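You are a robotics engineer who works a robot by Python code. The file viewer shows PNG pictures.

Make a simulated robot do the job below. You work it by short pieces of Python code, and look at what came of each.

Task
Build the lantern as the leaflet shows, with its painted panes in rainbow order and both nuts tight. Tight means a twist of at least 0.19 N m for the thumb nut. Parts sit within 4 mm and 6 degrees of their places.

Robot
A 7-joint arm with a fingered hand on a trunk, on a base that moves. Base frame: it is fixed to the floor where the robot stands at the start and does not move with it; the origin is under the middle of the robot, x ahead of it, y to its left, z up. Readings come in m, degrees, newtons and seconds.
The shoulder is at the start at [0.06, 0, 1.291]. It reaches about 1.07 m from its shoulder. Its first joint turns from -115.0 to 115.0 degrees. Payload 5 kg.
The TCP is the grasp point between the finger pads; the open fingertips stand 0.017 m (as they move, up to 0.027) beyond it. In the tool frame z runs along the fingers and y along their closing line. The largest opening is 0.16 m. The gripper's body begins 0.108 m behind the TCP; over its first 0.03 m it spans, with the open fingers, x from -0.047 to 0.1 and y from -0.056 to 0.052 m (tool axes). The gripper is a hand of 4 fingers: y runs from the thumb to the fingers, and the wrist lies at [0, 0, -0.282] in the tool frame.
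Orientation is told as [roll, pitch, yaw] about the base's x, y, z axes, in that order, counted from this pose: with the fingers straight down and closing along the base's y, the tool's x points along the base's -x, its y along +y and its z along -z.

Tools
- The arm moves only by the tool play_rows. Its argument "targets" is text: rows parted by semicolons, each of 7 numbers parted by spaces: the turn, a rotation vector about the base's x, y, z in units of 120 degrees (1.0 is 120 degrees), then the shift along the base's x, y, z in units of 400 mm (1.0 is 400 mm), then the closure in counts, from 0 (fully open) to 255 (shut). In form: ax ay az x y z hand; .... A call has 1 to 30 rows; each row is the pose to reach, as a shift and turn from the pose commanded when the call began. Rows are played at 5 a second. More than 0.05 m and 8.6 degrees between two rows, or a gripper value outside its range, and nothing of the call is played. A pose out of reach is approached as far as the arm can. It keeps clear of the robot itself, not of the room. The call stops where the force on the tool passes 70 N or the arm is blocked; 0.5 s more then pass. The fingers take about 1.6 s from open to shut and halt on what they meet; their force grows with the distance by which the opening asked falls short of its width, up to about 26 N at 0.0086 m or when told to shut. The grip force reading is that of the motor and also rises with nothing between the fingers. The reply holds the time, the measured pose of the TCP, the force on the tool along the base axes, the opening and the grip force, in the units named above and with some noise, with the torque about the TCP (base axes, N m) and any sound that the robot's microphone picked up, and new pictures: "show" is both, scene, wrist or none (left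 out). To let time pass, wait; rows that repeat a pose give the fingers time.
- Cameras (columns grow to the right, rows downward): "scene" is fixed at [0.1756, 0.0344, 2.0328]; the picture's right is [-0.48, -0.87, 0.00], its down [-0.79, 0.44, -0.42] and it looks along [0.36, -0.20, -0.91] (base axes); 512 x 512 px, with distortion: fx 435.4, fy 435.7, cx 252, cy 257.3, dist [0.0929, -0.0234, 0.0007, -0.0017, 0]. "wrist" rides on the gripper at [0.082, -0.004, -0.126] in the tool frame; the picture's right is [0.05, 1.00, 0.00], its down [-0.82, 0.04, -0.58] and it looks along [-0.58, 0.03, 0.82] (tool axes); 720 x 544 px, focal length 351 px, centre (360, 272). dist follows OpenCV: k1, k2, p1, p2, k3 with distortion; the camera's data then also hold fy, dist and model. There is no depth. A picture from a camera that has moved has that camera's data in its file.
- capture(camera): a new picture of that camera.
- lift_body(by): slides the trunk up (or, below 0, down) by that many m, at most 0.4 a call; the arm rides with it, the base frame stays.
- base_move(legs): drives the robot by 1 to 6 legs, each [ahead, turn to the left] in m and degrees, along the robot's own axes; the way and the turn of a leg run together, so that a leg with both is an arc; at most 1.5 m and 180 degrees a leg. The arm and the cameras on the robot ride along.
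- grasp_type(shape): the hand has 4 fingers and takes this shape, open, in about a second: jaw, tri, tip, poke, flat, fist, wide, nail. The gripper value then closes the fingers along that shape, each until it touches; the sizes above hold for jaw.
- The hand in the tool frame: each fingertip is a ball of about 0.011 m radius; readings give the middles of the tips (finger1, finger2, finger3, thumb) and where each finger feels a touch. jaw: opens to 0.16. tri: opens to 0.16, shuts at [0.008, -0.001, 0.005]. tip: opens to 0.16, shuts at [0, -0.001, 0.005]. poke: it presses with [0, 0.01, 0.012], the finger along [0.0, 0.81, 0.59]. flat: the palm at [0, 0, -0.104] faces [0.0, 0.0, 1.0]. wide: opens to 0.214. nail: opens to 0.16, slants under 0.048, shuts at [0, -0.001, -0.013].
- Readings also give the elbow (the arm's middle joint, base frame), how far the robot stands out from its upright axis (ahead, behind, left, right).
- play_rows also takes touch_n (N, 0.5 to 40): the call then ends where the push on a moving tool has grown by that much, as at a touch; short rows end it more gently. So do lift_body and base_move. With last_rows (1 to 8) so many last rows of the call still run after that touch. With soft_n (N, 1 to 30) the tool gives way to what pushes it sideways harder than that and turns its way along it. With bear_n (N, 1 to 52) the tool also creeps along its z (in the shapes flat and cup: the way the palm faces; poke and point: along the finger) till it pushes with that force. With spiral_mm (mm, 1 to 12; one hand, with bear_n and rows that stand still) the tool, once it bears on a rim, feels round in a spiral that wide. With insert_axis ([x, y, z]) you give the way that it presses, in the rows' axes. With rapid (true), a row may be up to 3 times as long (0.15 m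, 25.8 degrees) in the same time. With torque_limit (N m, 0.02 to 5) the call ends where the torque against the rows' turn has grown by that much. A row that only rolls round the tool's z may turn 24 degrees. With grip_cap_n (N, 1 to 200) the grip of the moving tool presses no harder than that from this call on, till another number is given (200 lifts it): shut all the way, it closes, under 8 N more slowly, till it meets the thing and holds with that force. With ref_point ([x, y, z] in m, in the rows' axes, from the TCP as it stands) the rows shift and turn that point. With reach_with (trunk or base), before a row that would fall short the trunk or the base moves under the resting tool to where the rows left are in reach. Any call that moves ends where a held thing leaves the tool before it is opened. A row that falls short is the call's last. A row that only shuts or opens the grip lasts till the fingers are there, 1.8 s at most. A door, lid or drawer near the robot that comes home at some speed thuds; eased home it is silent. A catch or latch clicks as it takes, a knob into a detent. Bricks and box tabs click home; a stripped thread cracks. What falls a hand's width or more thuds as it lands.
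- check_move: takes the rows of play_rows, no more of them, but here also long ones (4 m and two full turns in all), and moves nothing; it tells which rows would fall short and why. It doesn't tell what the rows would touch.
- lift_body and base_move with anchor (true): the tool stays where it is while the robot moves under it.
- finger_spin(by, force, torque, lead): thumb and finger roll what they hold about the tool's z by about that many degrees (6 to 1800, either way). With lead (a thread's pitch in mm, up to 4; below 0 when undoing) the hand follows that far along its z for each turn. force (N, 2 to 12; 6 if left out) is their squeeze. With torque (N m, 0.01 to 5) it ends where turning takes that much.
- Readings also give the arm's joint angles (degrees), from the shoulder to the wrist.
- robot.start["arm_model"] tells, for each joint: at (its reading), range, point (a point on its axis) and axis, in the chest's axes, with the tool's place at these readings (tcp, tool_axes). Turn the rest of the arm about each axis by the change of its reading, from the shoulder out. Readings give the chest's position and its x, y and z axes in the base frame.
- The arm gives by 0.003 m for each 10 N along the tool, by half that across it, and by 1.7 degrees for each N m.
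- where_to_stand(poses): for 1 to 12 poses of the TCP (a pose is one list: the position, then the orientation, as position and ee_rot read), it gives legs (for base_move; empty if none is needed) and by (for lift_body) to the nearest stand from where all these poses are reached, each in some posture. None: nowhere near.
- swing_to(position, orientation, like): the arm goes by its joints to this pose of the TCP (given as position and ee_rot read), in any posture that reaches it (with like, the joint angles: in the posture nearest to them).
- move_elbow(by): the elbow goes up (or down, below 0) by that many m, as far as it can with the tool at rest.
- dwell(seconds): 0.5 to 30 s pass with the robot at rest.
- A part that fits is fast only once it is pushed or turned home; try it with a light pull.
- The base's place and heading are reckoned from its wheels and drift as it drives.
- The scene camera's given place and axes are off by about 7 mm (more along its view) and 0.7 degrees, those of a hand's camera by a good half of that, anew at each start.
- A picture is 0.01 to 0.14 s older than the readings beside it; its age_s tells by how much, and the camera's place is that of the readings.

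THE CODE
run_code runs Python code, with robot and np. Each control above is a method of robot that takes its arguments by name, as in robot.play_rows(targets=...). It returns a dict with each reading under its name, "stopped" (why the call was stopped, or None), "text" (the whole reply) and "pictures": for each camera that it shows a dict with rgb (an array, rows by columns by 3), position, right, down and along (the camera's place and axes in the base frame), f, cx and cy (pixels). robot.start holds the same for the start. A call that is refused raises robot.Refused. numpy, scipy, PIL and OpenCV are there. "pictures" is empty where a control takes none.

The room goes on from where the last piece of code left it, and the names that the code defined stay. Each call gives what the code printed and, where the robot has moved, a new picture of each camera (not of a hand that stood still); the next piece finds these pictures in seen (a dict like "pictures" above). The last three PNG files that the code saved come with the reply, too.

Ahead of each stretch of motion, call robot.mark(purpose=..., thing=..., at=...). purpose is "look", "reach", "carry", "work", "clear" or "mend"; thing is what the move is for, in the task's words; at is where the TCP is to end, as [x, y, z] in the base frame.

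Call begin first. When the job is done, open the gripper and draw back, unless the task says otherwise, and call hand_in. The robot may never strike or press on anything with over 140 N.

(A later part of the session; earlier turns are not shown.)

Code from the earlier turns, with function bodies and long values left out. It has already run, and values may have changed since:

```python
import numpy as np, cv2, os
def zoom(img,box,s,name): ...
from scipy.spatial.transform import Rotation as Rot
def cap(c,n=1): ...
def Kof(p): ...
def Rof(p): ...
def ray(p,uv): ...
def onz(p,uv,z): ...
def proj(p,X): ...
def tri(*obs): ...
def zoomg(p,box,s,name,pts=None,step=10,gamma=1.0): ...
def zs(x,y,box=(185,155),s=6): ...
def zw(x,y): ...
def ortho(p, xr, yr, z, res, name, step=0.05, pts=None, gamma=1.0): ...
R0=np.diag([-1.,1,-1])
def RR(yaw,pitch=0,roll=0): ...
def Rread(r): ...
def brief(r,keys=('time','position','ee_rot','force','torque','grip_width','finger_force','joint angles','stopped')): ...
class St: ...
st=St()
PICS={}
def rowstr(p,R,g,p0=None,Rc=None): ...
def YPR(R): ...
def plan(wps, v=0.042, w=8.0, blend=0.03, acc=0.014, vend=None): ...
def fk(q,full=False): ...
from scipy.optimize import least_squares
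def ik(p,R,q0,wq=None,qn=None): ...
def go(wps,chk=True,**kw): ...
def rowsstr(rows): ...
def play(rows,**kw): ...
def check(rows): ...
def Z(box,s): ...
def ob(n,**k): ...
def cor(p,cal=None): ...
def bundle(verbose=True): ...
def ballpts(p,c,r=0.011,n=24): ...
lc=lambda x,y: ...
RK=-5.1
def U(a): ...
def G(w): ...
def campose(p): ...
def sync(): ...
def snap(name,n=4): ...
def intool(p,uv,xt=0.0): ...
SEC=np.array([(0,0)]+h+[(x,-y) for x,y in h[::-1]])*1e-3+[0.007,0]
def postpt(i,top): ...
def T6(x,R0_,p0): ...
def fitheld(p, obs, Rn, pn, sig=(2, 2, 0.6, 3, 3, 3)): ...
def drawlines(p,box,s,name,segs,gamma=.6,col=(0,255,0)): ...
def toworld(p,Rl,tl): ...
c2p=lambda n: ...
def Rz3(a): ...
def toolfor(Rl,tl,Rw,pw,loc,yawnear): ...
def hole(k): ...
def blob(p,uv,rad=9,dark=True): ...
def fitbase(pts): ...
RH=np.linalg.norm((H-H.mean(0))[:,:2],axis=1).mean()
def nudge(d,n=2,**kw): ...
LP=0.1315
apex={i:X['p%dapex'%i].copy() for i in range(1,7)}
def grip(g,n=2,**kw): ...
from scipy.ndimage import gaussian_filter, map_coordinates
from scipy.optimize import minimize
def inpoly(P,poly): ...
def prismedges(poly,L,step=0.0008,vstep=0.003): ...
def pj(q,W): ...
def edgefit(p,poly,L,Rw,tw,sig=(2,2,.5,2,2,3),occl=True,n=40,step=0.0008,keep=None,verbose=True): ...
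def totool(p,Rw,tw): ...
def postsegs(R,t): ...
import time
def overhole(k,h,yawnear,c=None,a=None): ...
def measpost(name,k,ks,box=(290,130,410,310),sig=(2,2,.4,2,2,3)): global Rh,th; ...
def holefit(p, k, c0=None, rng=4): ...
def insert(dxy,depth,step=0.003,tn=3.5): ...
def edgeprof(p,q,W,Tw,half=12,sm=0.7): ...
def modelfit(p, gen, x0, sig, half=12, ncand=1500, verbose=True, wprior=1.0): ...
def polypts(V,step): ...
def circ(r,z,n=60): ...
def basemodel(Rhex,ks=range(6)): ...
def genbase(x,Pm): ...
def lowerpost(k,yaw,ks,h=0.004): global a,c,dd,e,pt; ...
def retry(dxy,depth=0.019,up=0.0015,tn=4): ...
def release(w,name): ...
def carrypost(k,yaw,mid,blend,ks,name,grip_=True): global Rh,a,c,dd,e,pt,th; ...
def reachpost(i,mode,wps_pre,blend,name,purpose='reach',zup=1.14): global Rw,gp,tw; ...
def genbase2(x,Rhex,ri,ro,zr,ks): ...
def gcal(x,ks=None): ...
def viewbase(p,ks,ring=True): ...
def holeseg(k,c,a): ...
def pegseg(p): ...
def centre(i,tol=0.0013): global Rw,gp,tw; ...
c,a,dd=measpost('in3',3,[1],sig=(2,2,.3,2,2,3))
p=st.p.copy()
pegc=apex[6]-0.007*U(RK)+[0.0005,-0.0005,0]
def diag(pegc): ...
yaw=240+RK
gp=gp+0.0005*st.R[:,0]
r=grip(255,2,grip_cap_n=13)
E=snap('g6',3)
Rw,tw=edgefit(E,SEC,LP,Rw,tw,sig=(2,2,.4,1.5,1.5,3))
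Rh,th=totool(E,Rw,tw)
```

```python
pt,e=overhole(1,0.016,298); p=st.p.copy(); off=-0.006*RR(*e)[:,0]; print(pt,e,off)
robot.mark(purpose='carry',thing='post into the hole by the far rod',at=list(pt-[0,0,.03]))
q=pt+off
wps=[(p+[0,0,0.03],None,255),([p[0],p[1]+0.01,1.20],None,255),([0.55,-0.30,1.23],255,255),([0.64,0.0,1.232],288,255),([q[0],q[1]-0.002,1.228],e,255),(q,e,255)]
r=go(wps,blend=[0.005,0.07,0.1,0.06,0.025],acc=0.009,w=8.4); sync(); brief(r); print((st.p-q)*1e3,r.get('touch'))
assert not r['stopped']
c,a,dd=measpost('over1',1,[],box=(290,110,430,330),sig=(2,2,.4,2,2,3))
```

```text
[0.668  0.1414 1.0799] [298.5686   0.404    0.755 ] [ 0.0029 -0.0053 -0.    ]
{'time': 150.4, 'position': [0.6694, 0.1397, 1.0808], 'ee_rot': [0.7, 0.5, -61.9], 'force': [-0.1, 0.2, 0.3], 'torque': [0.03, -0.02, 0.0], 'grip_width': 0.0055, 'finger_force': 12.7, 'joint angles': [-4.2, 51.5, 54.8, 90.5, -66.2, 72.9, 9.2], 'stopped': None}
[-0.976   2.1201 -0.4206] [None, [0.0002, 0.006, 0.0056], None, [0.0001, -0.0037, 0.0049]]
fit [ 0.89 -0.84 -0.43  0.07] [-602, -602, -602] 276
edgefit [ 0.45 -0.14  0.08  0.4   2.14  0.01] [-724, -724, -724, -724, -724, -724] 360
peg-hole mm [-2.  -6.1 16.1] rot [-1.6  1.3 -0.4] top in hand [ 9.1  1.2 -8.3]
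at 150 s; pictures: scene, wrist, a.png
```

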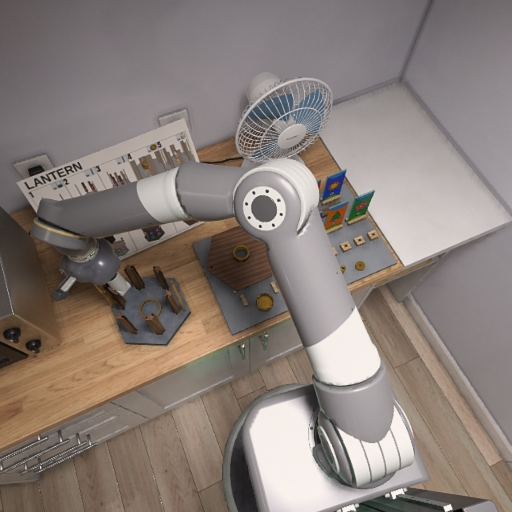

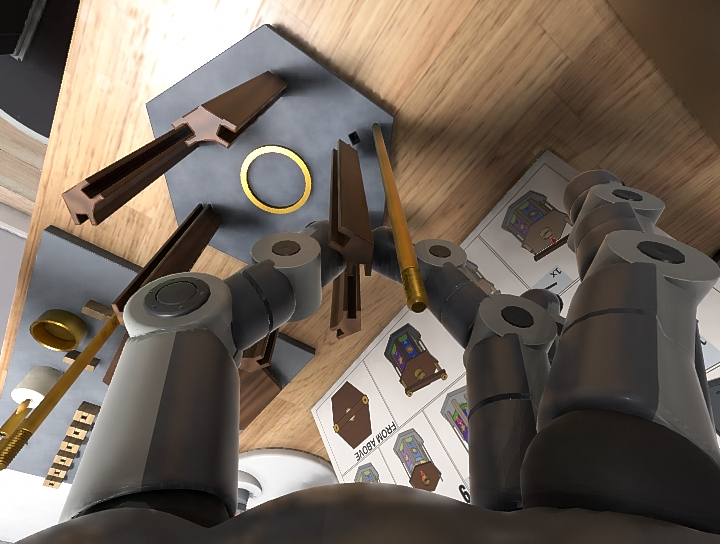

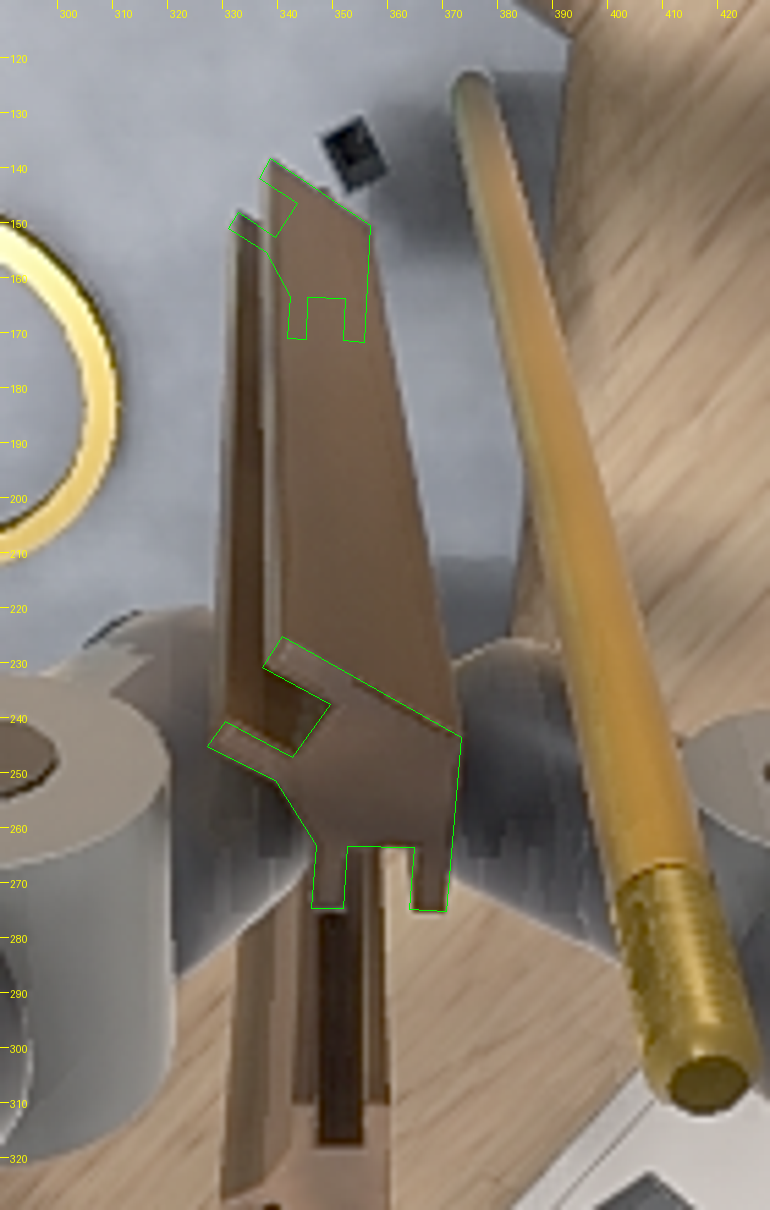

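```python
c,a=viewbase(PICS['over1'],[1])
pt,e=overhole(1,0.004,298,c,a); print(pt-st.p,e)
r=go([(pt,e,255)],acc=0.007,chk=False); sync(); print((st.p-pt)*1e3,r['touch'],r['force'])
c,a,dd=measpost('near1',1,[],box=(290,110,430,330),sig=(2,2,.3,2,2,3))
```

```text
fit [ 0.9  -0.83 -0.42  0.07] [-707, -707, -707] 314
[-0.0012  0.0023 -0.0122] [298.6542   1.1091   2.8139]
[ 1.5281  0.2765 -0.0467] [None, [-0.0003, 0.0054, 0.0057], None, [0.0006, -0.0038, 0.0048]] [-0.5, -0.8, 0.2]
fit [ 1.76  0.28 -0.25 -0.01] [-603, -603, -603] 276
edgefit [ 0.01  0.01  0.01  0.1  -0.02 -0.03] [-732, -732, -732, -732, -732, -732] 359
peg-hole mm [ 0.4 -1.1  3.8] rot [-0.1  0.1  0.1] top in hand [ 9.1  1.2 -8.3]
at 152 s; pictures: scene, wrist, a.png
```

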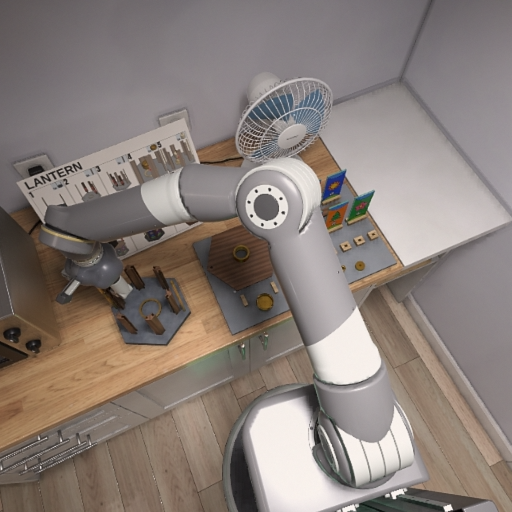

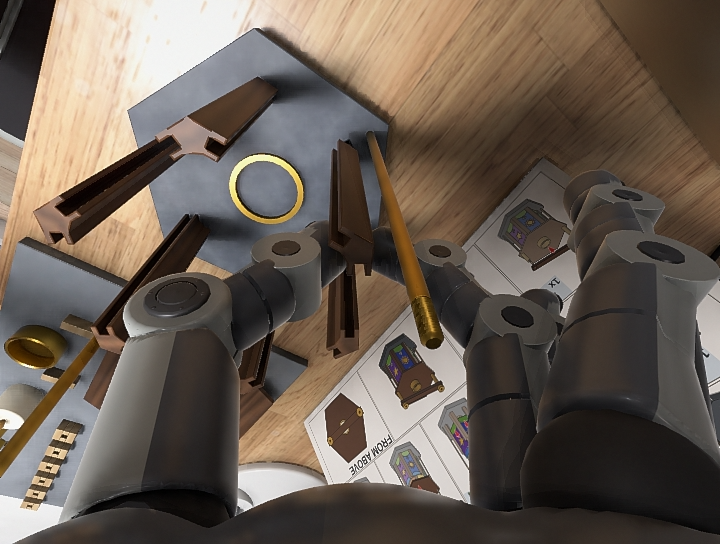

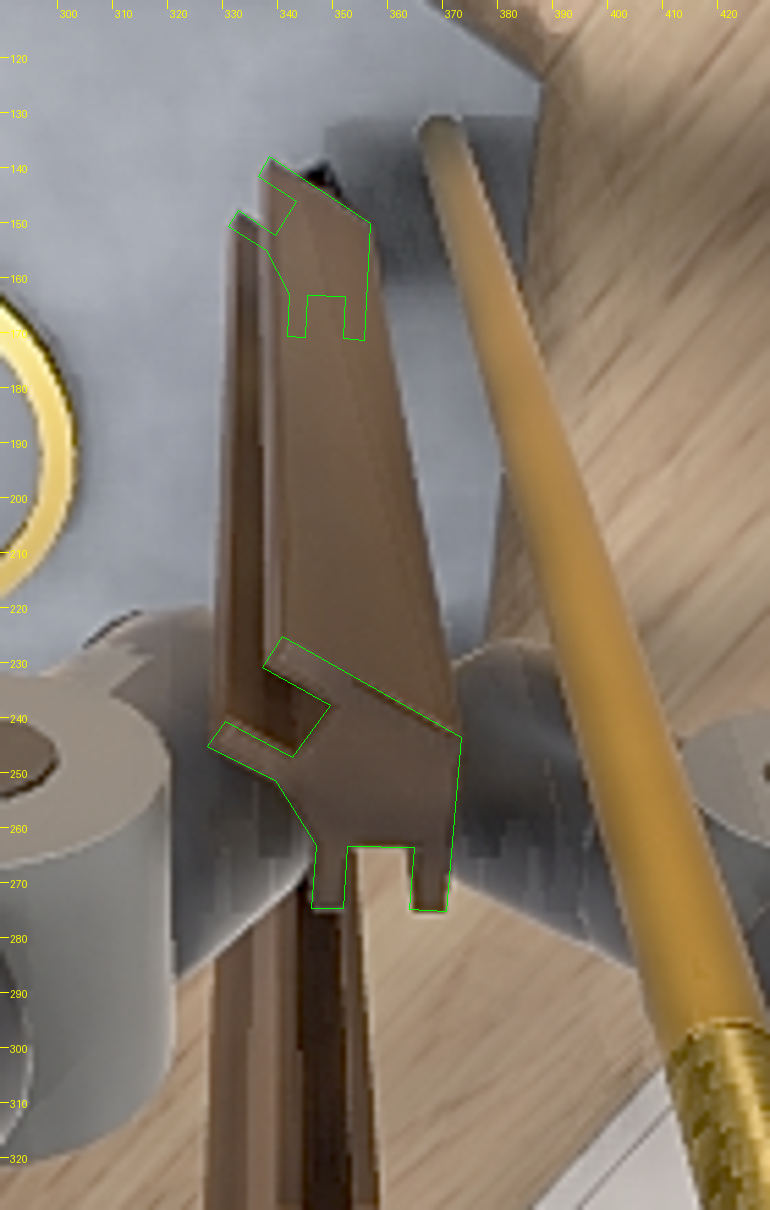

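```python
r=insert(-dd*0.8,0.024,tn=5)
c,a,dd=measpost('in1',1,[],box=(290,110,430,330),sig=(2,2,.3,2,2,3))
```

```text
moved [ -1.    0.4 -17.8] [0.4, -0.1, 1.1] 13.3 stopped in row 9: the force on the tool changed by as much as was asked; the commanded pose now lies on the row's line, as far along as the tool got None
fit [ 0.52 -1.07  0.47 -0.01] [-589, -589, -589] 276
edgefit [ 0.24 -0.41  0.06  0.28  0.49  0.01] [-721, -721, -721, -721, -721, -721] 359
peg-hole mm [ -0.2  -0.2 -14.7] rot [-0.5  0.6  0.1] top in hand [ 8.9  1.6 -8.3]
at 154 s; pictures: scene, wrist, a.png
```

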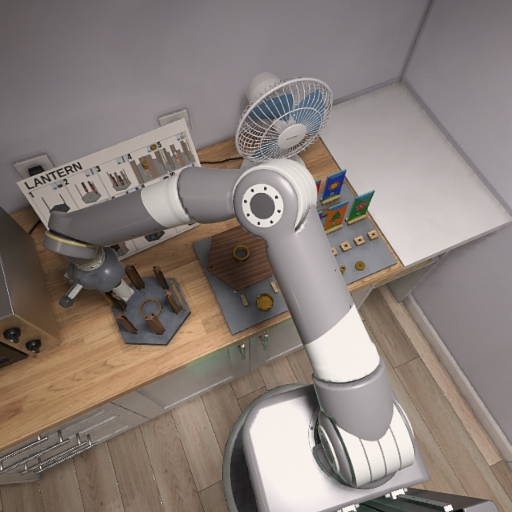

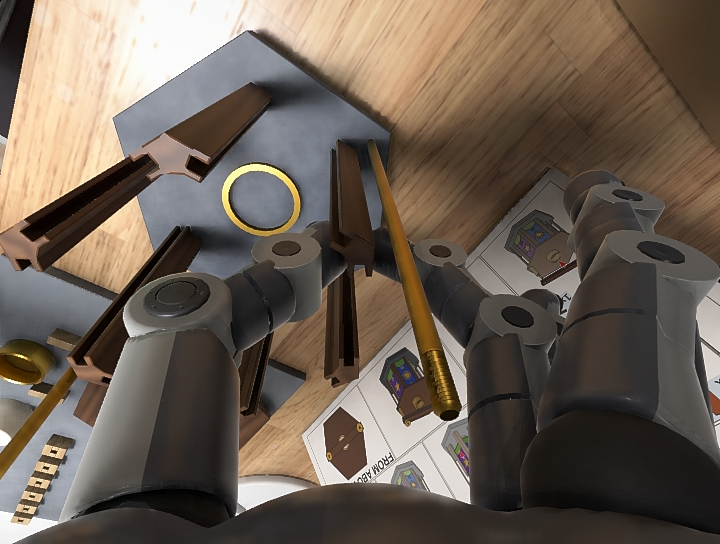

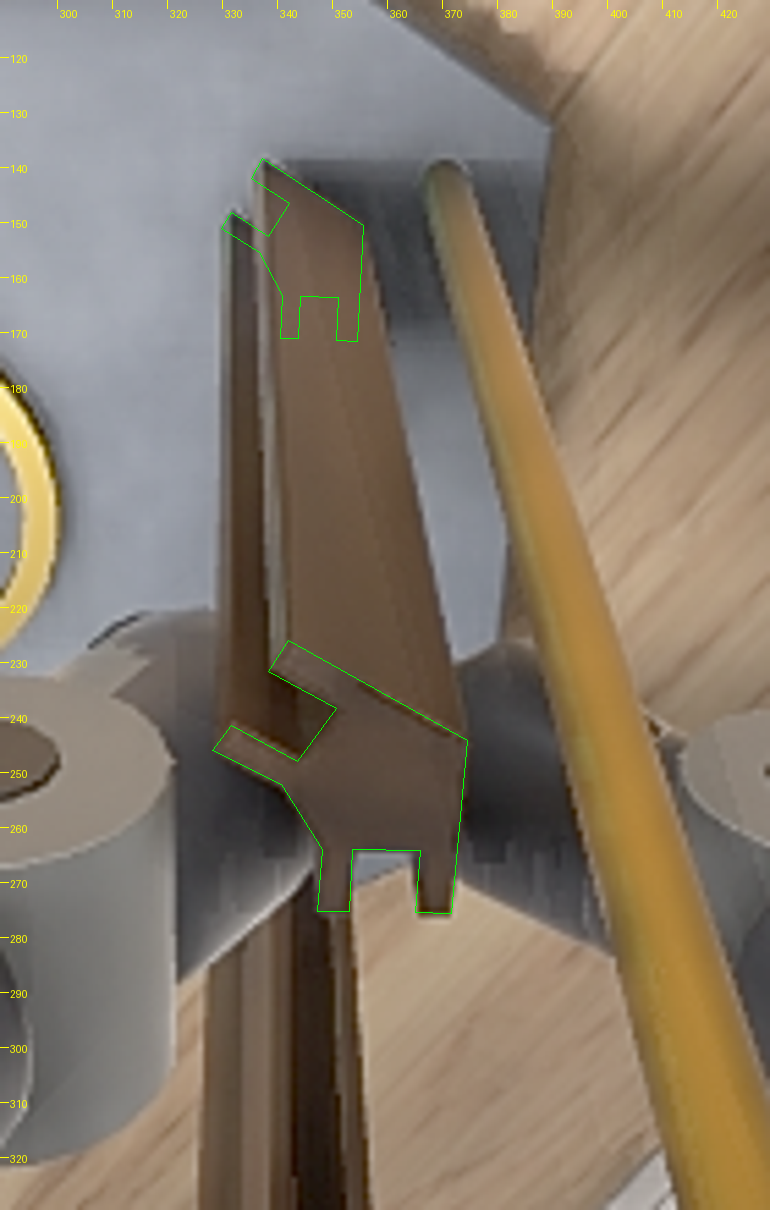

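```python
for nm,f in (('g6','a.png'),('pre6','b.png'),('base0','c.png')):
    zoomg(PICS[nm],(0,170,720,544),2.2,f,gamma=.55,step=20); print(nm,PICS[nm]['tips'],PICS[nm]['width'])
```

```text
g6 [[0.0303, 0.1141, -0.0069], [0.0006, 0.0143, 0.0061], [-0.0304, 0.1154, -0.0069], [-0.0001, -0.014, 0.0041]] 0.0055
pre6 [[0.0304, 0.1248, -0.015], [0.0005, 0.0298, 0.0066], [-0.0301, 0.1249, -0.0148], [-0.0001, -0.0317, 0.0046]] 0.0385
base0 [[0.0308, 0.1247, -0.0145], [0.0003, 0.0905, 0.0057], [-0.0297, 0.1249, -0.0153], [0.0001, -0.0926, 0.0031]] 0.16
at 154 s; pictures: a.png, b.png, c.png
```

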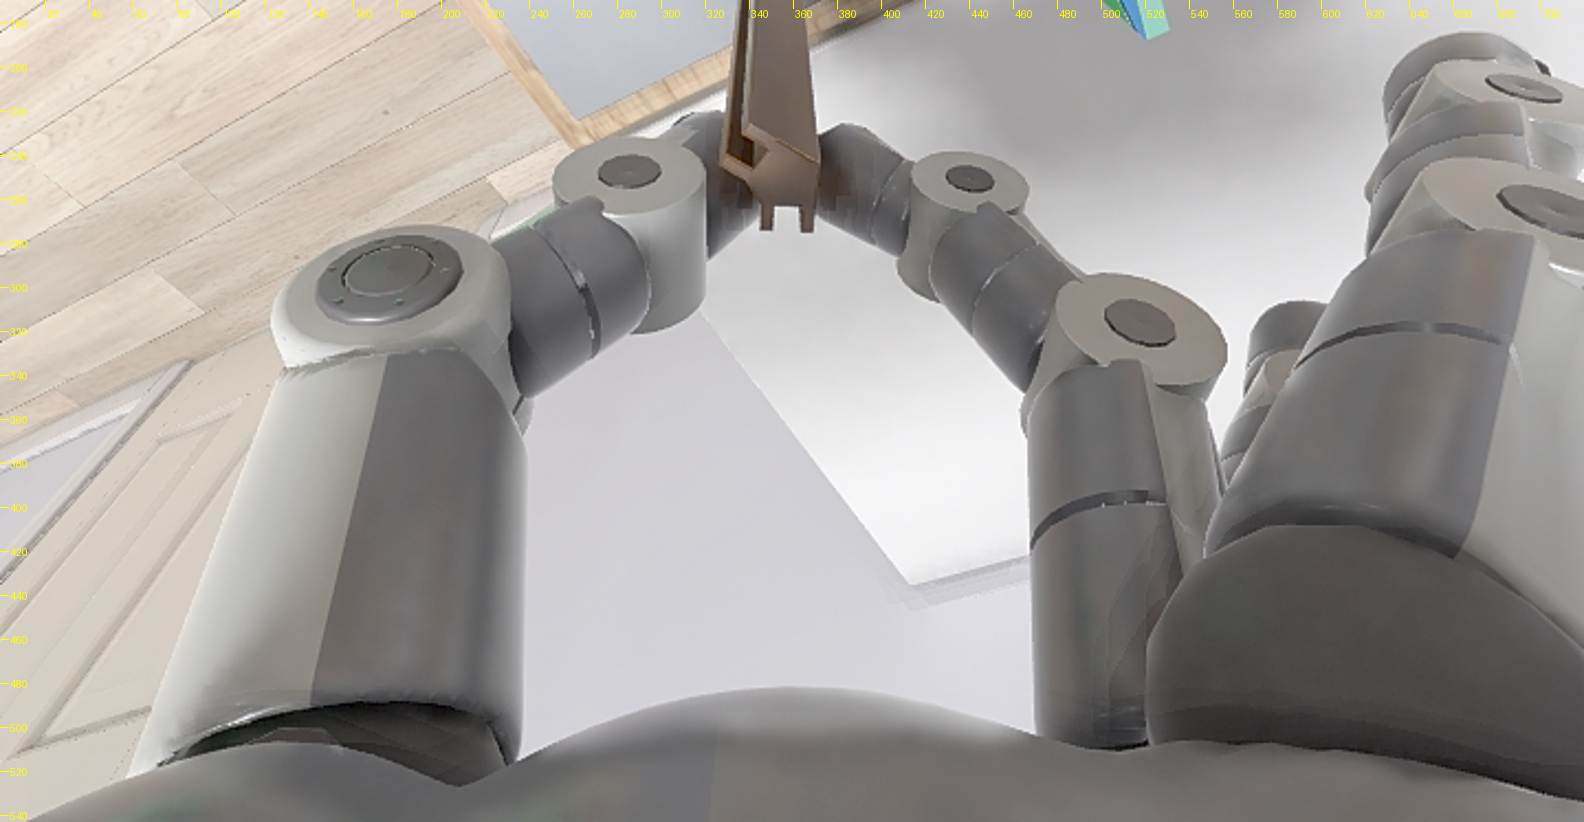

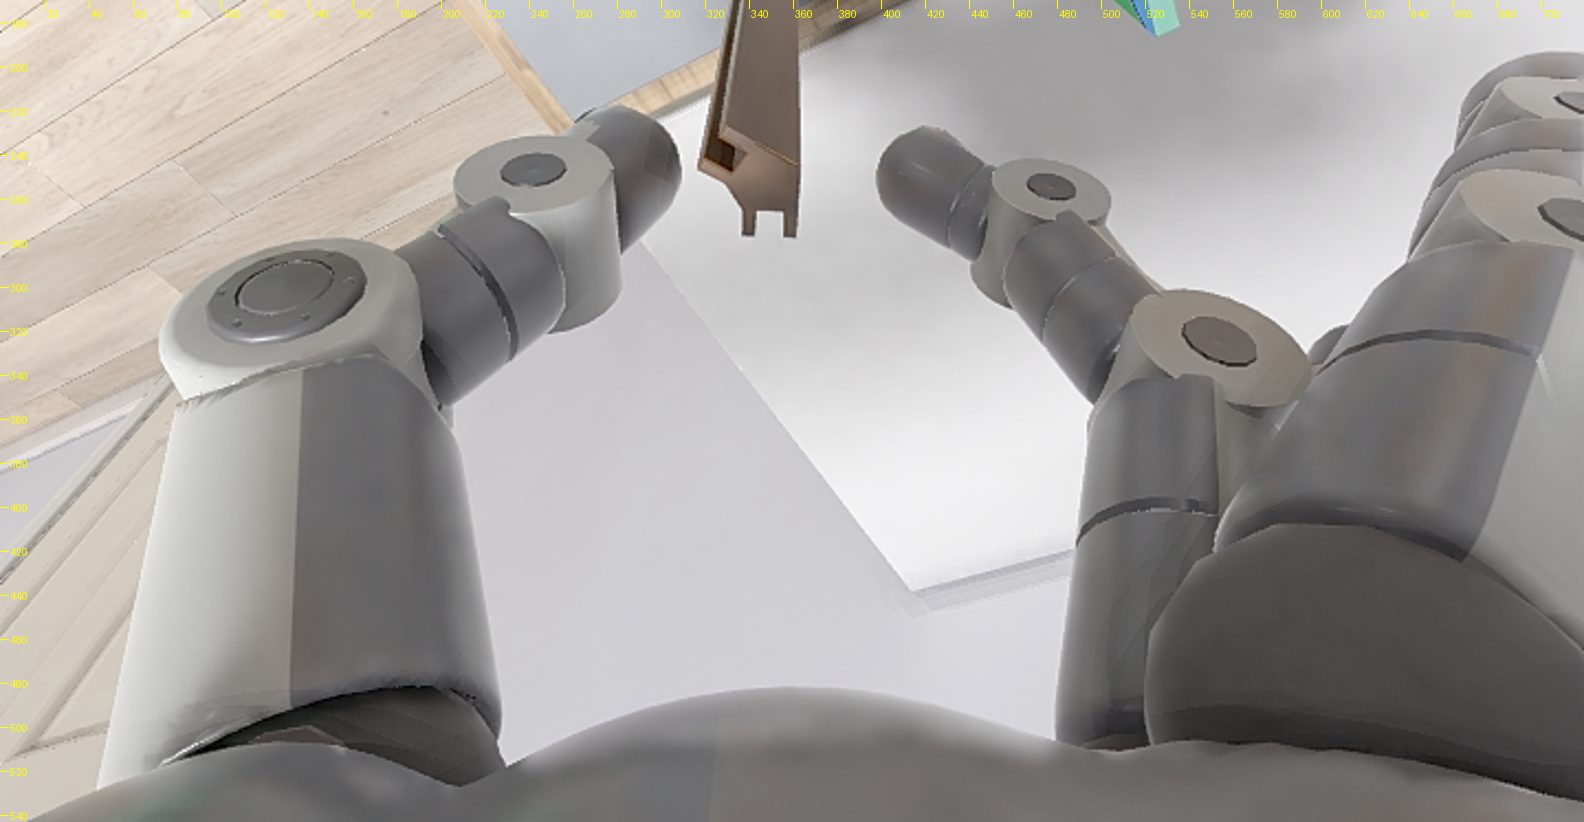

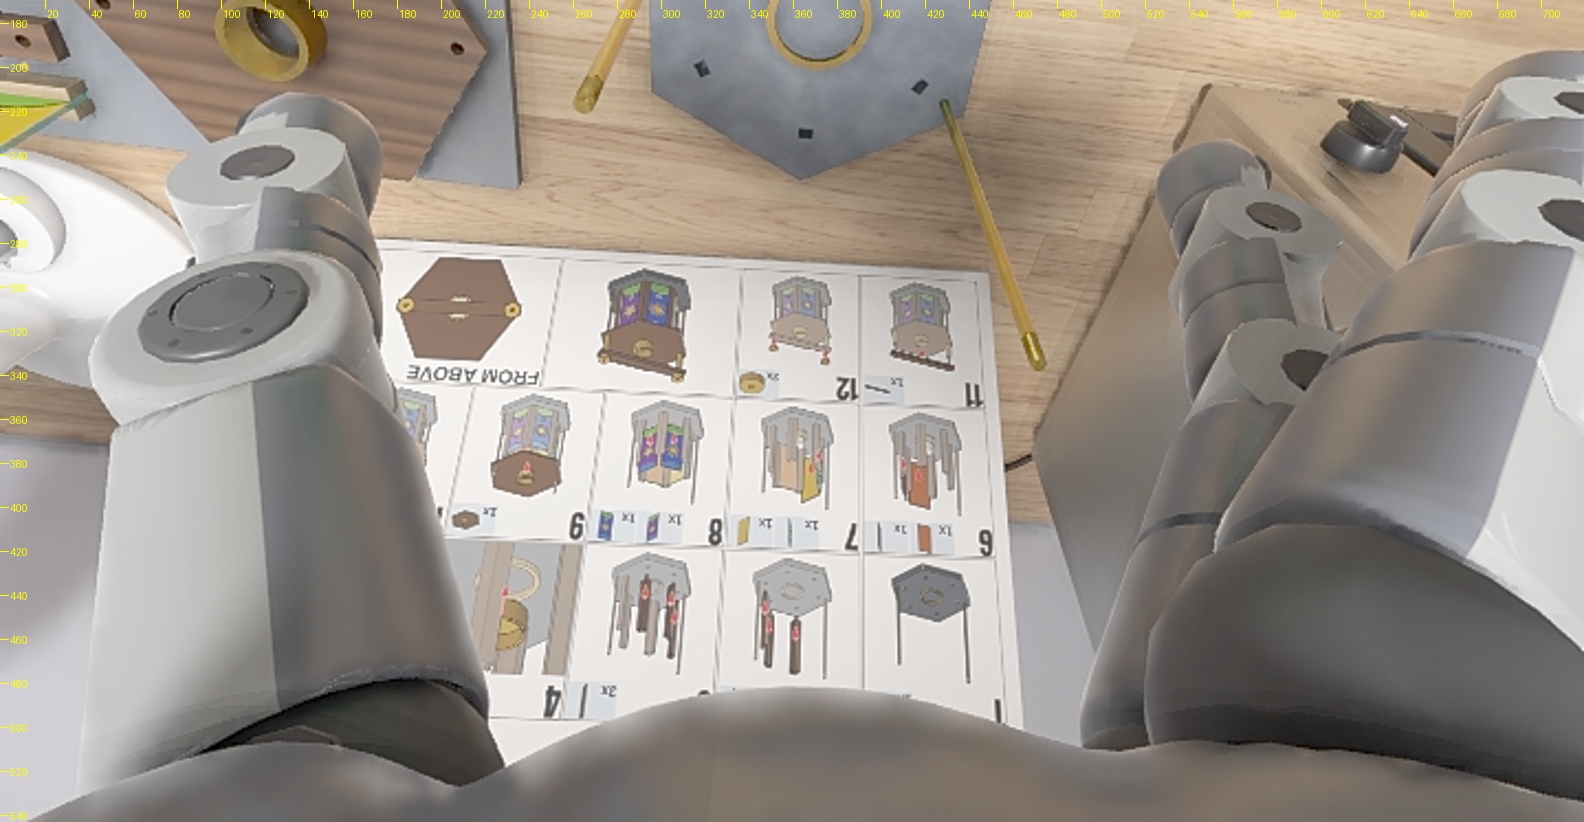

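```python
hz=Z((0,170),2.2)
def tl(nm,q,x): return (intool(PICS[nm],hz(*q),x*1e-3)*1e3).round(1)[1:]
data={'g6':dict(tD=(630,173),tP=(386,271),fD=(970,179),fP=(1140,322),f1D=(1525,88),f1P=(1560,207)),
      'pre6':dict(tD=(534,171),tP=(284,287),fD=(1052,187),fP=(1219,342),f1D=(1590,103),f1P=(1600,222)),
      'base0':dict(tD=(257,162),tP=(222,303),fD=(1274,217),fP=(1322,368))}
for nm,d in data.items():
    print(nm,np.array(PICS[nm]['tips'])[:,1:]*1e3)
    for k,q in d.items():
        xs={'tD':(12,14,16),'tP':(16,18,20),'fD':(10,12,14),'fP':(12,14,16),'f1D':(40,42,44),'f1P':(42,44,46)}[k]
        print('  ',k,[tl(nm,q,x).tolist() for x in xs])
print('radii')
for k,a_,b_,x in [('tD',(553,183),(705,172),14),('tP',(272,318),(508,285),14),('fD',(911,177),(1029,190),12),('fP',(1057,308),(1227,352),14)]:
    print(k,np.linalg.norm(tl('g6',a_,x)-tl('g6',b_,x))/2)
print('near/far lowest edge of tD', [ (x,tl('g6',(640,212),x),tl('g6',(655,333),-x)) for x in (12,13,14,15)])
print('links', [ (q,tl('g6',q,0)) for q in [(128,775),(520,750),(275,370),(527,450),(1035,735),(1028,420),(1215,440)]])
print('f1 link',[ (q,tl('g6',q,30)) for q in [(1210,545),(1370,250),(1148,700),(1460,550),(1530,235)]])
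print('palm',[(x,tl('g6',(800,687),x)) for x in (30,40,47)])
```

```text
g6 [[114.1  -6.9]
 [ 14.3   6.1]
 [115.4  -6.9]
 [-14.    4.1]]
   tD [[-26.0, -13.0], [-25.3, -16.2], [-24.6, -19.4]]
   tP [[-52.1, -46.4], [-50.6, -48.8], [-49.1, -51.2]]
   fD [[34.3, -7.0], [33.3, -10.3], [32.3, -13.6]]
   fP [[50.1, -46.7], [48.6, -49.0], [47.1, -51.2]]
   f1D [[105.7, -25.1], [100.6, -29.9], [95.5, -34.7]]
   f1P [[79.5, -60.6], [75.4, -63.9], [71.3, -67.1]]
pre6 [[124.8 -15. ]
 [ 29.8   6.6]
 [124.9 -14.8]
 [-31.7   4.6]]
   tD [[-42.1, -13.6], [-40.9, -16.8], [-39.8, -20.0]]
   tP [[-63.2, -50.3], [-61.4, -52.6], [-59.6, -54.9]]
   fD [[49.0, -8.6], [47.6, -11.9], [46.1, -15.1]]
   fP [[59.7, -50.2], [57.9, -52.4], [56.1, -54.6]]
   f1D [[111.7, -29.3], [106.3, -33.9], [100.9, -38.5]]
   f1P [[81.5, -63.2], [77.3, -66.3], [73.1, -69.4]]
base0 [[124.7 -14.5]
 [ 90.5   5.7]
 [124.9 -15.3]
 [-92.6   3.1]]
   tD [[-88.3, -14.0], [-85.8, -17.2], [-83.4, -20.3]]
   tP [[-69.7, -53.1], [-67.7, -55.3], [-65.7, -57.5]]
   fD [[85.3, -15.3], [82.9, -18.4], [80.4, -21.4]]
   fP [[70.5, -54.1], [68.4, -56.1], [66.3, -58.1]]
radii
tD 12.289121205358828
tP 13.970057265451706
fD 10.239384747141793
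fP 10.773694816542745
near/far lowest edge of tD [(12, array([-22.5, -24.6]), array([-21. , -26.8])), (13, array([-22.2, -26.1]), array([-21.2, -25.8])), (14, array([-21.9, -27.5]), array([-21.4, -24.7])), (15, array([-21.6, -29. ]), array([-21.6, -23.7]))]
links [((128, 775), array([-57. , -98.1])), ((520, 750), array([-23.3, -95.7])), ((275, 370), array([-70. , -49.5])), ((527, 450), array([-31.9, -61.9])), ((1035, 735), array([ 25.6, -93.8])), ((1028, 420), array([ 35.1, -54.4])), ((1215, 440), array([ 60.5, -56.9]))]
f1 link [((1210, 545), array([ 32.4, -92.4])), ((1370, 250), array([ 70.3, -52.7])), ((1148, 700), array([  23.3, -103.6])), ((1460, 550), array([ 52.3, -92.3])), ((1530, 235), array([ 94., -48.]))]
palm [(30, array([   0.9, -103.1])), (40, array([   0.3, -107.6])), (47, array([  -0.2, -110.7]))]
at 154 s; pictures: none, as the robot has not moved
```

```python
from scipy.ndimage import distance_transform_edt
# --- cup and candle from several views
def circfit(nm,c0,r0,z,sig=(2,2,.01,1)):
    x=modelfit(PICS[nm],lambda x:(circ(x[3]*1e-3,0,90)[0]+[c0[0]+x[0]*1e-3,c0[1]+x[1]*1e-3,z+x[2]*1e-3],circ(1,0,90)[1]),[0,0,0,r0],sig,half=8,ncand=500,verbose=False); return np.r_[c0[0]+x[0]*1e-3,c0[1]+x[1]*1e-3],x[3]
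zoomg(PICS['pre1'],(385,30,660,140),5.5,'a.png',gamma=.8)
zoomg(PICS['parts1'],(150,135,300,205),8,'b.png',gamma=.8)
zoomg(PICS['over4'],(345,320,450,440),8,'c.png',gamma=.8)
```

```text
at 154 s; pictures: a.png, b.png, c.png
```

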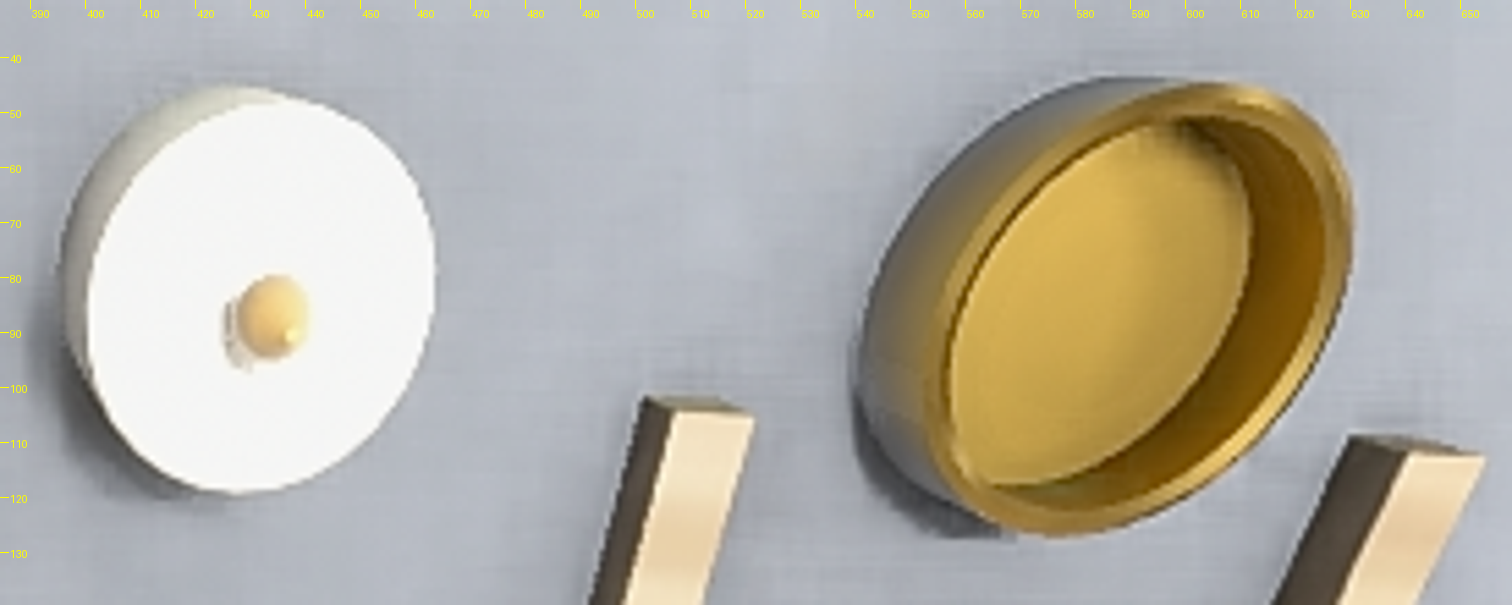

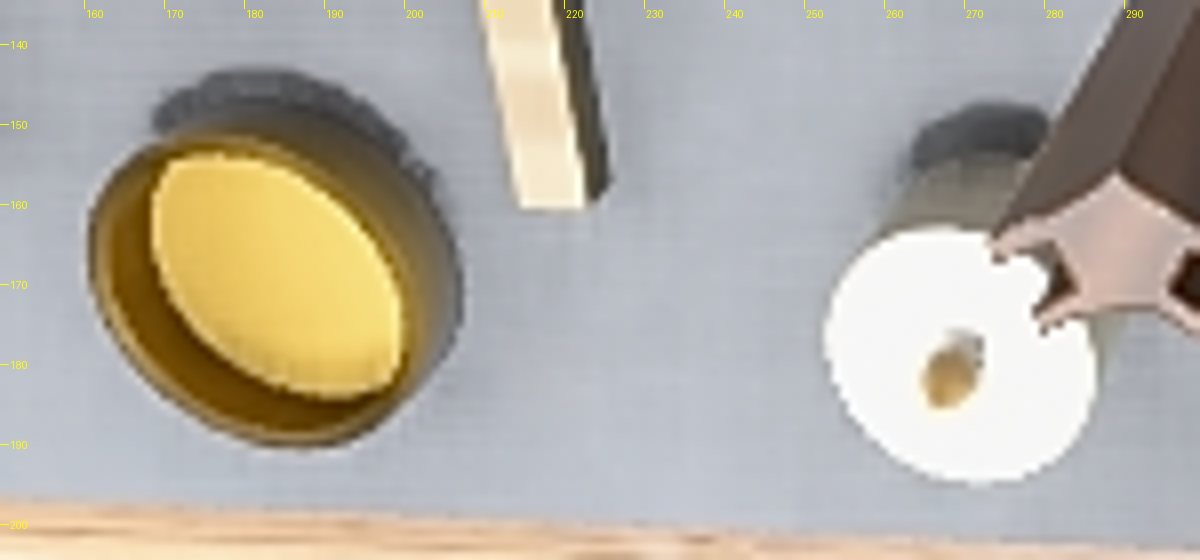

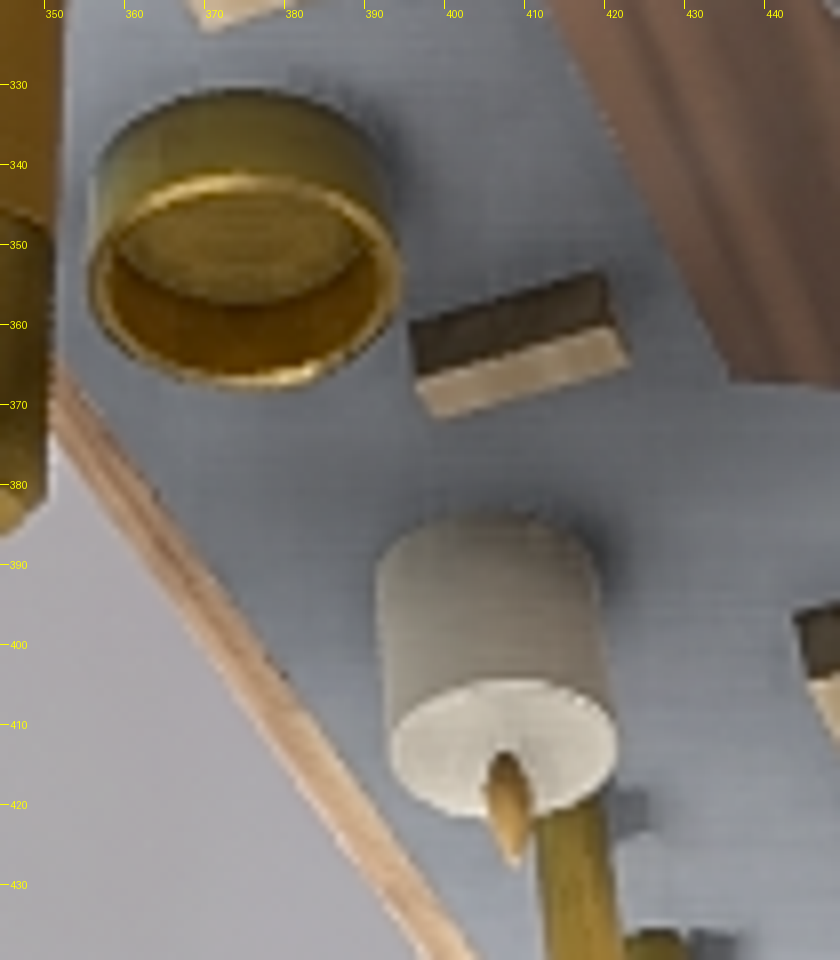

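```python
def multicirc(obs,c0,r0):
    # obs: list of (pic, [uv...]); horizontal circle
    def f(x):
        out=[]
        for nm,uvs in obs:
            q=cor(PICS[nm])
            for uv in uvs: out.append(np.linalg.norm(onz(q,uv,x[2])[:2]-x[:2])-x[3])
        return np.array(out)*1e3
    s=least_squares(f,np.r_[c0,r0]); print(s.x,np.abs(s.fun).max().round(2)); return s.x
za=Z((385,30),5.5);zb=Z((150,135),8);zc=Z((345,320),8)
cup=multicirc([('pre1',[za(*q) for q in[(1215,82),(1354,220),(1060,537),(925,385),(1290,385),(1010,182)]]),('parts1',[zb(*q) for q in[(87,245),(300,449),(215,136),(420,335),(150,385)]]),('over4',[zc(*q) for q in[(88,285),(402,270),(255,391),(240,173)]])],[0.495,-0.18,0.936],0.023)
cupb=multicirc([('pre1',[za(*q) for q in[(1125,76),(861,370),(945,175)]]),('parts1',[zb(*q) for q in[(464,290),(400,160)]]),('over4',[zc(*q) for q in[(240,89),(130,125),(350,130)]])],[0.495,-0.18,0.917],0.023)
cupi=multicirc([('pre1',[za(*q) for q in[(1200,115),(1326,240),(1065,508),(948,375)]]),('parts1',[zb(*q) for q in[(104,250),(300,433),(402,335),(215,153)]]),('over4',[zc(*q) for q in[(103,285),(385,270),(255,372),(240,193)]])],[0.495,-0.18,0.936],0.02)
can=multicirc([('pre1',[za(*q) for q in[(275,97),(436,270),(240,493),(87,320)]]),('parts1',[zb(*q) for q in[(824,335),(980,485),(940,227),(1096,385)]]),('over4',[zc(*q) for q in[(390,748),(617,745),(505,680)]])],[0.487,-0.283,0.951],0.019)
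print('flame tip',tri((cor(PICS['over4']),zc(515,868)),(cor(PICS['parts1']),zb(940,403)),(cor(PICS['pre1']),za(285,325))))
print('flame dia',np.linalg.norm(onz(cor(PICS['pre1']),za(237,315),.962)-onz(cor(PICS['pre1']),za(310,315),.962)))
```

```text
[ 0.4945 -0.1819  0.9382  0.0227] 1.0
[ 0.4942 -0.182   0.9208  0.0223] 1.26
[ 0.4944 -0.1818  0.9381  0.02  ] 0.78
[ 0.4869 -0.2836  0.9527  0.0184] 0.75
flame tip (array([ 0.4868, -0.2847,  0.9716]), [0.0005854599737406252, 0.0010520923430113564, 0.0006878623716230805])
flame dia 0.007431582337327571
at 154 s; pictures: none, as the robot has not moved
```

```python
# lantern frame: origin base centre top, x toward hole 0 ; mm
res=0.5; gx=np.arange(-320,320,res); GX,GY=np.meshgrid(gx,gx,indexing='ij'); GP=np.stack([GX,GY],-1)
def rot2(a): a=np.radians(a); return np.array([[np.cos(a),-np.sin(a)],[np.sin(a),np.cos(a)]])
def sdf2(mask): return (distance_transform_edt(~mask)-distance_transform_edt(mask))*res
hull=SEC[[0,1,2,5,6,7,8,9,10,13,14]]*1e3
PM=[inpoly(GP,(hull+[RH*1e3,0])@rot2(60*k).T) for k in range(6)]
SDP=sdf2(np.any(PM,0)); SDB=sdf2(inpoly(GP,np.array([104.2*U(60*k)[:2] for k in range(6)])))
RODS=np.array([89.1*U(60)[:2],89.1*U(240)[:2]])
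def prism(d2,dz): return np.where((d2>0)|(dz>0),np.hypot(np.maximum(d2,0),np.maximum(dz,0)),np.maximum(d2,dz))
def scene_d(P,SD=None,parts=False):
    ij=((P[:,:2]+320)/res).T; a=prism(map_coordinates(SDP if SD is None else SD,ij,order=1,mode='nearest'),P[:,2]-131.5)
    b=prism(np.min(np.linalg.norm(P[:,None,:2]-RODS,axis=2),1)-3,P[:,2]-209)
    c=prism(map_coordinates(SDB,ij,order=1,mode='nearest'),P[:,2]); d=P[:,2]+13
    return np.stack([a,b,c,d]) if parts else np.minimum(np.minimum(a,b),np.minimum(c,d))
def caps(a,b,r,step=4):
    a,b=np.array(a,float),np.array(b,float);n=max(int(np.linalg.norm(b-a)/step),1)+1; return np.c_[np.linspace(a,b,n),np.full(n,r)]
def cylx(c,r,hw):
    t=np.linspace(0,2*np.pi,16,endpoint=False); return np.vstack([np.c_[np.full(16,c[0]+s*(hw-1)),c[1]+(r-1)*np.cos(t),c[2]+(r-1)*np.sin(t),np.ones(16)] for s in(-1,-.33,.33,1)])
def fjoints(y):  # finger tip y -> DIP, PIP
    Y=[14.3,29.8,60,90.5,115,125]; f=lambda v:np.interp(y,Y,v)
    return (y,f([6,6.3,6,5.7,-7,-15])),(f([33.8,48.3,68,84,103,109]),f([-8.6,-10.2,-13.5,-16.8,-27.5,-31.5])),(f([49.8,59.3,67,70,79,81]),f([-47.3,-50.8,-54,-54.7,-61,-63.5]))
def tjoints(y):
    Y=[14,31.7,62,92.6]; f=lambda v:np.interp(-y,Y,v)
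    return (y,4),(f([-25.7,-41.5,-65,-87]),f([-14.6,-15.2,-15.5,-15.6])),(f([-51.8,-62.8,-70,-69.5]),f([-47,-51,-53.5,-53.5]))
def finger(x,y):
    T,D,P=[(x,*q) for q in fjoints(y)]; K=(x,37,-101)
    return np.vstack([caps(T,D,10.6),cylx(D,10.3,11),caps(D,P,10.5),cylx(P,11,12.5),caps(P,K,11.5),caps((x,38,-106),(x,38,-130),15)])
def thumb(y):
    T,D,P=[(0,*q) for q in tjoints(y)]
    return np.vstack([caps(T,D,12.6),cylx(D,12.3,13),caps(D,P,12.5),cylx(P,14.5,16.5),caps(P,(0,-40,-105),16)])
def body():
    L=[]
    for x in np.linspace(-39,39,9):
        for y in np.linspace(-46,44,10): L.append((x,y,-116+ (4 if abs(x)<32 and abs(y)<25 else 0),8))
    for z in(-130,-145,-160):
        for x in np.linspace(-39,39,9): L+=[(x,-48,z,8),(x,44,z,8)]
        for y in np.linspace(-46,44,10): L+=[(-39,y,z,8),(39,y,z,8)]
    return np.vstack([np.array(L),caps((0,0,-190),(0,0,-280),48,15),caps((50,-4,-135),(85,-4,-126),18)])
BODY=body()
def hand(w,idle=(91,125),jaw=False):
    # w: gap between the pads, mm
    y=w/2+10.6; parts=[finger(0,y),thumb(-(w/2+12.8)),BODY]
    for x in(-30,30):
        for yi in ([y] if jaw else idle): parts.append(finger(x,yi))
    return np.vstack(parts)
def Rlan(psi,al,be): return Rot.from_euler('z',psi,degrees=True).as_matrix()@R0@Rot.from_euler('y',be,degrees=True).as_matrix()@Rot.from_euler('x',al,degrees=True).as_matrix()
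def clear(H,R,t,SD=None,skip=None):
    d=scene_d(H[:,:3]@R.T+t,SD)-H[:,3]; return d.min()
def pose(psi,al,be,kind,hb):
    # hb: height of the ball centres' middle over the plate
    R=Rlan(psi,al,be); yh=U(psi+90); off={'A':0,'B':21.3,'C':-21.3}[kind]
    return R,yh*off+[0,0,hb]-R@[0,0,5]
t0=time.time()
for kind,w in (('A',51),('B',9),('C',9)):
  for idle in ((125,),(91,125)):
    H=hand(w,idle); best=[]
    for psi in range(0,180,5):
        for be in range(0,95,6):
            for al in ((-6,0,6) if kind=='A' else (-20,-10,0,10,20)):
                for sb in (1,-1): best.append((round(clear(H,*pose(psi,al,sb*be,kind,15)),1),psi,al,sb*be))
    best.sort(reverse=True); print(kind,idle,best[:6],round(time.time()-t0))
```

```text
A (125,) [(np.float64(-0.9), 155, -6, 72), (np.float64(-1.5), 155, -6, 66), (np.float64(-1.6), 160, -6, 72), (np.float64(-1.9), 150, 0, 66), (np.float64(-2.4), 160, -6, 66), (np.float64(-2.7), 150, -6, 72)] 5
A (91, 125) [(np.float64(-8.4), 165, 0, 6), (np.float64(-8.4), 15, 0, -6), (np.float64(-8.5), 105, 0, 6), (np.float64(-8.5), 75, 0, -6), (np.float64(-8.6), 135, 0, -6), (np.float64(-8.6), 45, 0, 6)] 11
B (125,) [(np.float64(-7.2), 120, -10, 12), (np.float64(-7.2), 60, -10, 12), (np.float64(-8.1), 160, -10, 0), (np.float64(-8.1), 160, -10, 0), (np.float64(-8.1), 20, -10, 0), (np.float64(-8.1), 20, -10, 0)] 20
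B (91, 125) [(np.float64(-8.1), 160, -10, 0), (np.float64(-8.1), 160, -10, 0), (np.float64(-8.1), 20, -10, 0), (np.float64(-8.1), 20, -10, 0), (np.float64(-8.2), 150, -10, 0), (np.float64(-8.2), 150, -10, 0)] 30
C (125,) [(np.float64(-5.8), 135, 10, -6), (np.float64(-5.8), 45, 10, 6), (np.float64(-5.9), 160, -20, 48), (np.float64(-5.9), 105, 10, 6), (np.float64(-5.9), 100, -20, 72), (np.float64(-5.9), 75, 10, -6)] 39
C (91, 125) [(np.float64(-7.4), 15, -20, -48), (np.float64(-8.7), 20, -10, -48), (np.float64(-9.4), 165, -20, 48), (np.float64(-9.4), 135, -20, -48), (np.float64(-9.5), 135, 0, -6), (np.float64(-9.5), 45, 0, 6)] 49
at 154 s; pictures: none, as the robot has not moved
```

```python
def handparts(w,idle=(125,)):
    y=w/2+10.6; d={'f2':finger(0,y),'thumb':thumb(-(w/2+12.8)),'body':BODY}
    for x in(-30,30):
        for yi in idle: d['f%d_%d'%(1 if x>0 else 3,yi)]=finger(x,yi)
    return d
def report(w,idle,R,t,SD=None):
    for k,H in handparts(w,idle).items():
        D=scene_d(H[:,:3]@R.T+t,SD,True)-H[:,3]; i=D.min(1).argmin(); j=D[i].argmin()
        print('  ',k,D.min(1).round(1),'at tool',H[j,:3].round(0))
for w,hb in((48,15),(48,17),(42,15),(42,22),(40,30)):
  for idle in((125,),(112,125),(91,125)):
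    H=hand(w,idle); res_=[]
    for x0 in ([155,-3,70],[150,0,55],[145,0,80],[165,0,60],[90,0,60],[30,0,60],[120,0,70],[0,0,70],[60,0,70]):
        s=minimize(lambda x:-clear(H,*pose(x[0],np.clip(x[1],-5,5),x[2],'A',hb)),x0,method='Nelder-Mead',options={'initial_simplex':np.array(x0)+np.vstack([np.zeros(3),np.diag([5,3,8])]),'xatol':.2,'fatol':.02}); res_.append((round(-s.fun,1),s.x.round(1).tolist()))
    res_.sort(reverse=True); print(w,hb,idle,res_[:2])
x=[155,-4,70]; report(48,(91,125),*pose(*x,'A',15))
```

```text
48 15 (125,) [(np.float64(-0.3), [155.0, -5.6, 70.0]), (np.float64(-0.3), [155.0, -5.9, 70.0])]
48 15 (112, 125) [(np.float64(-1.6), [156.4, -5.0, 65.6]), (np.float64(-1.6), [156.4, -6.0, 65.6])]
48 15 (91, 125) [(np.float64(-9.6), [143.0, -6.8, 64.2]), (np.float64(-9.6), [142.9, -4.8, 64.1])]
48 17 (125,) [(np.float64(0.1), [154.8, -5.1, 72.4]), (np.float64(0.1), [154.8, -5.6, 72.4])]
48 17 (112, 125) [(np.float64(-0.6), [155.2, -6.7, 67.6]), (np.float64(-0.7), [155.2, -5.6, 67.6])]
48 17 (91, 125) [(np.float64(-9.5), [82.4, -5.0, 64.7]), (np.float64(-9.6), [143.3, -5.0, 63.8])]
42 15 (125,) [(np.float64(-0.8), [155.0, -5.4, 70.8]), (np.float64(-0.9), [154.9, -4.9, 70.7])]
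42 15 (112, 125) [(np.float64(-1.7), [155.5, -5.1, 65.8]), (np.float64(-1.7), [155.5, -5.4, 65.8])]
42 15 (91, 125) [(np.float64(-9.6), [83.8, -5.0, 63.6]), (np.float64(-9.8), [139.8, -2.4, 62.4])]
42 22 (125,) [(np.float64(0.2), [154.2, -4.7, 78.8]), (np.float64(0.2), [152.6, -3.3, 78.9])]
42 22 (112, 125) [(np.float64(-0.0), [154.5, -5.0, 76.3]), (np.float64(-0.0), [154.5, -5.7, 76.5])]
42 22 (91, 125) [(np.float64(-9.4), [161.8, -5.5, 56.4]), (np.float64(-9.4), [161.8, -7.8, 56.3])]
40 30 (125,) [(np.float64(0.3), [154.3, -4.9, 83.5]), (np.float64(0.2), [151.6, -2.3, 83.2])]
40 30 (112, 125) [(np.float64(0.2), [154.1, -4.7, 83.0]), (np.float64(0.2), [154.1, -4.7, 83.0])]
40 30 (91, 125) [(np.float64(-5.5), [88.2, -5.3, 67.7]), (np.float64(-6.6), [158.3, -3.3, 59.7])]
   f2 [ 0.4 26.   4.8 17.8] at tool [  0.  57. -59.]
   thumb [-0.9 31.2  1.9 14.9] at tool [  0. -61. -59.]
   body [15.8 98.1 32.4 23.5] at tool [  85.   -4. -126.]
   f3_91 [  5.3  -5.3 -17.5  -8.8] at tool [-30.  91.   5.]
   f3_125 [20.6 31.2  8.1 -1. ] at tool [-30. 125. -15.]
   f1_91 [ -3.  -10.7  34.6  47.6] at tool [30. 87. -8.]
   f1_125 [ 3.7 13.5 45.8 55.4] at tool [ 30.  50. -90.]
at 154 s; pictures: none, as the robot has not moved
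```

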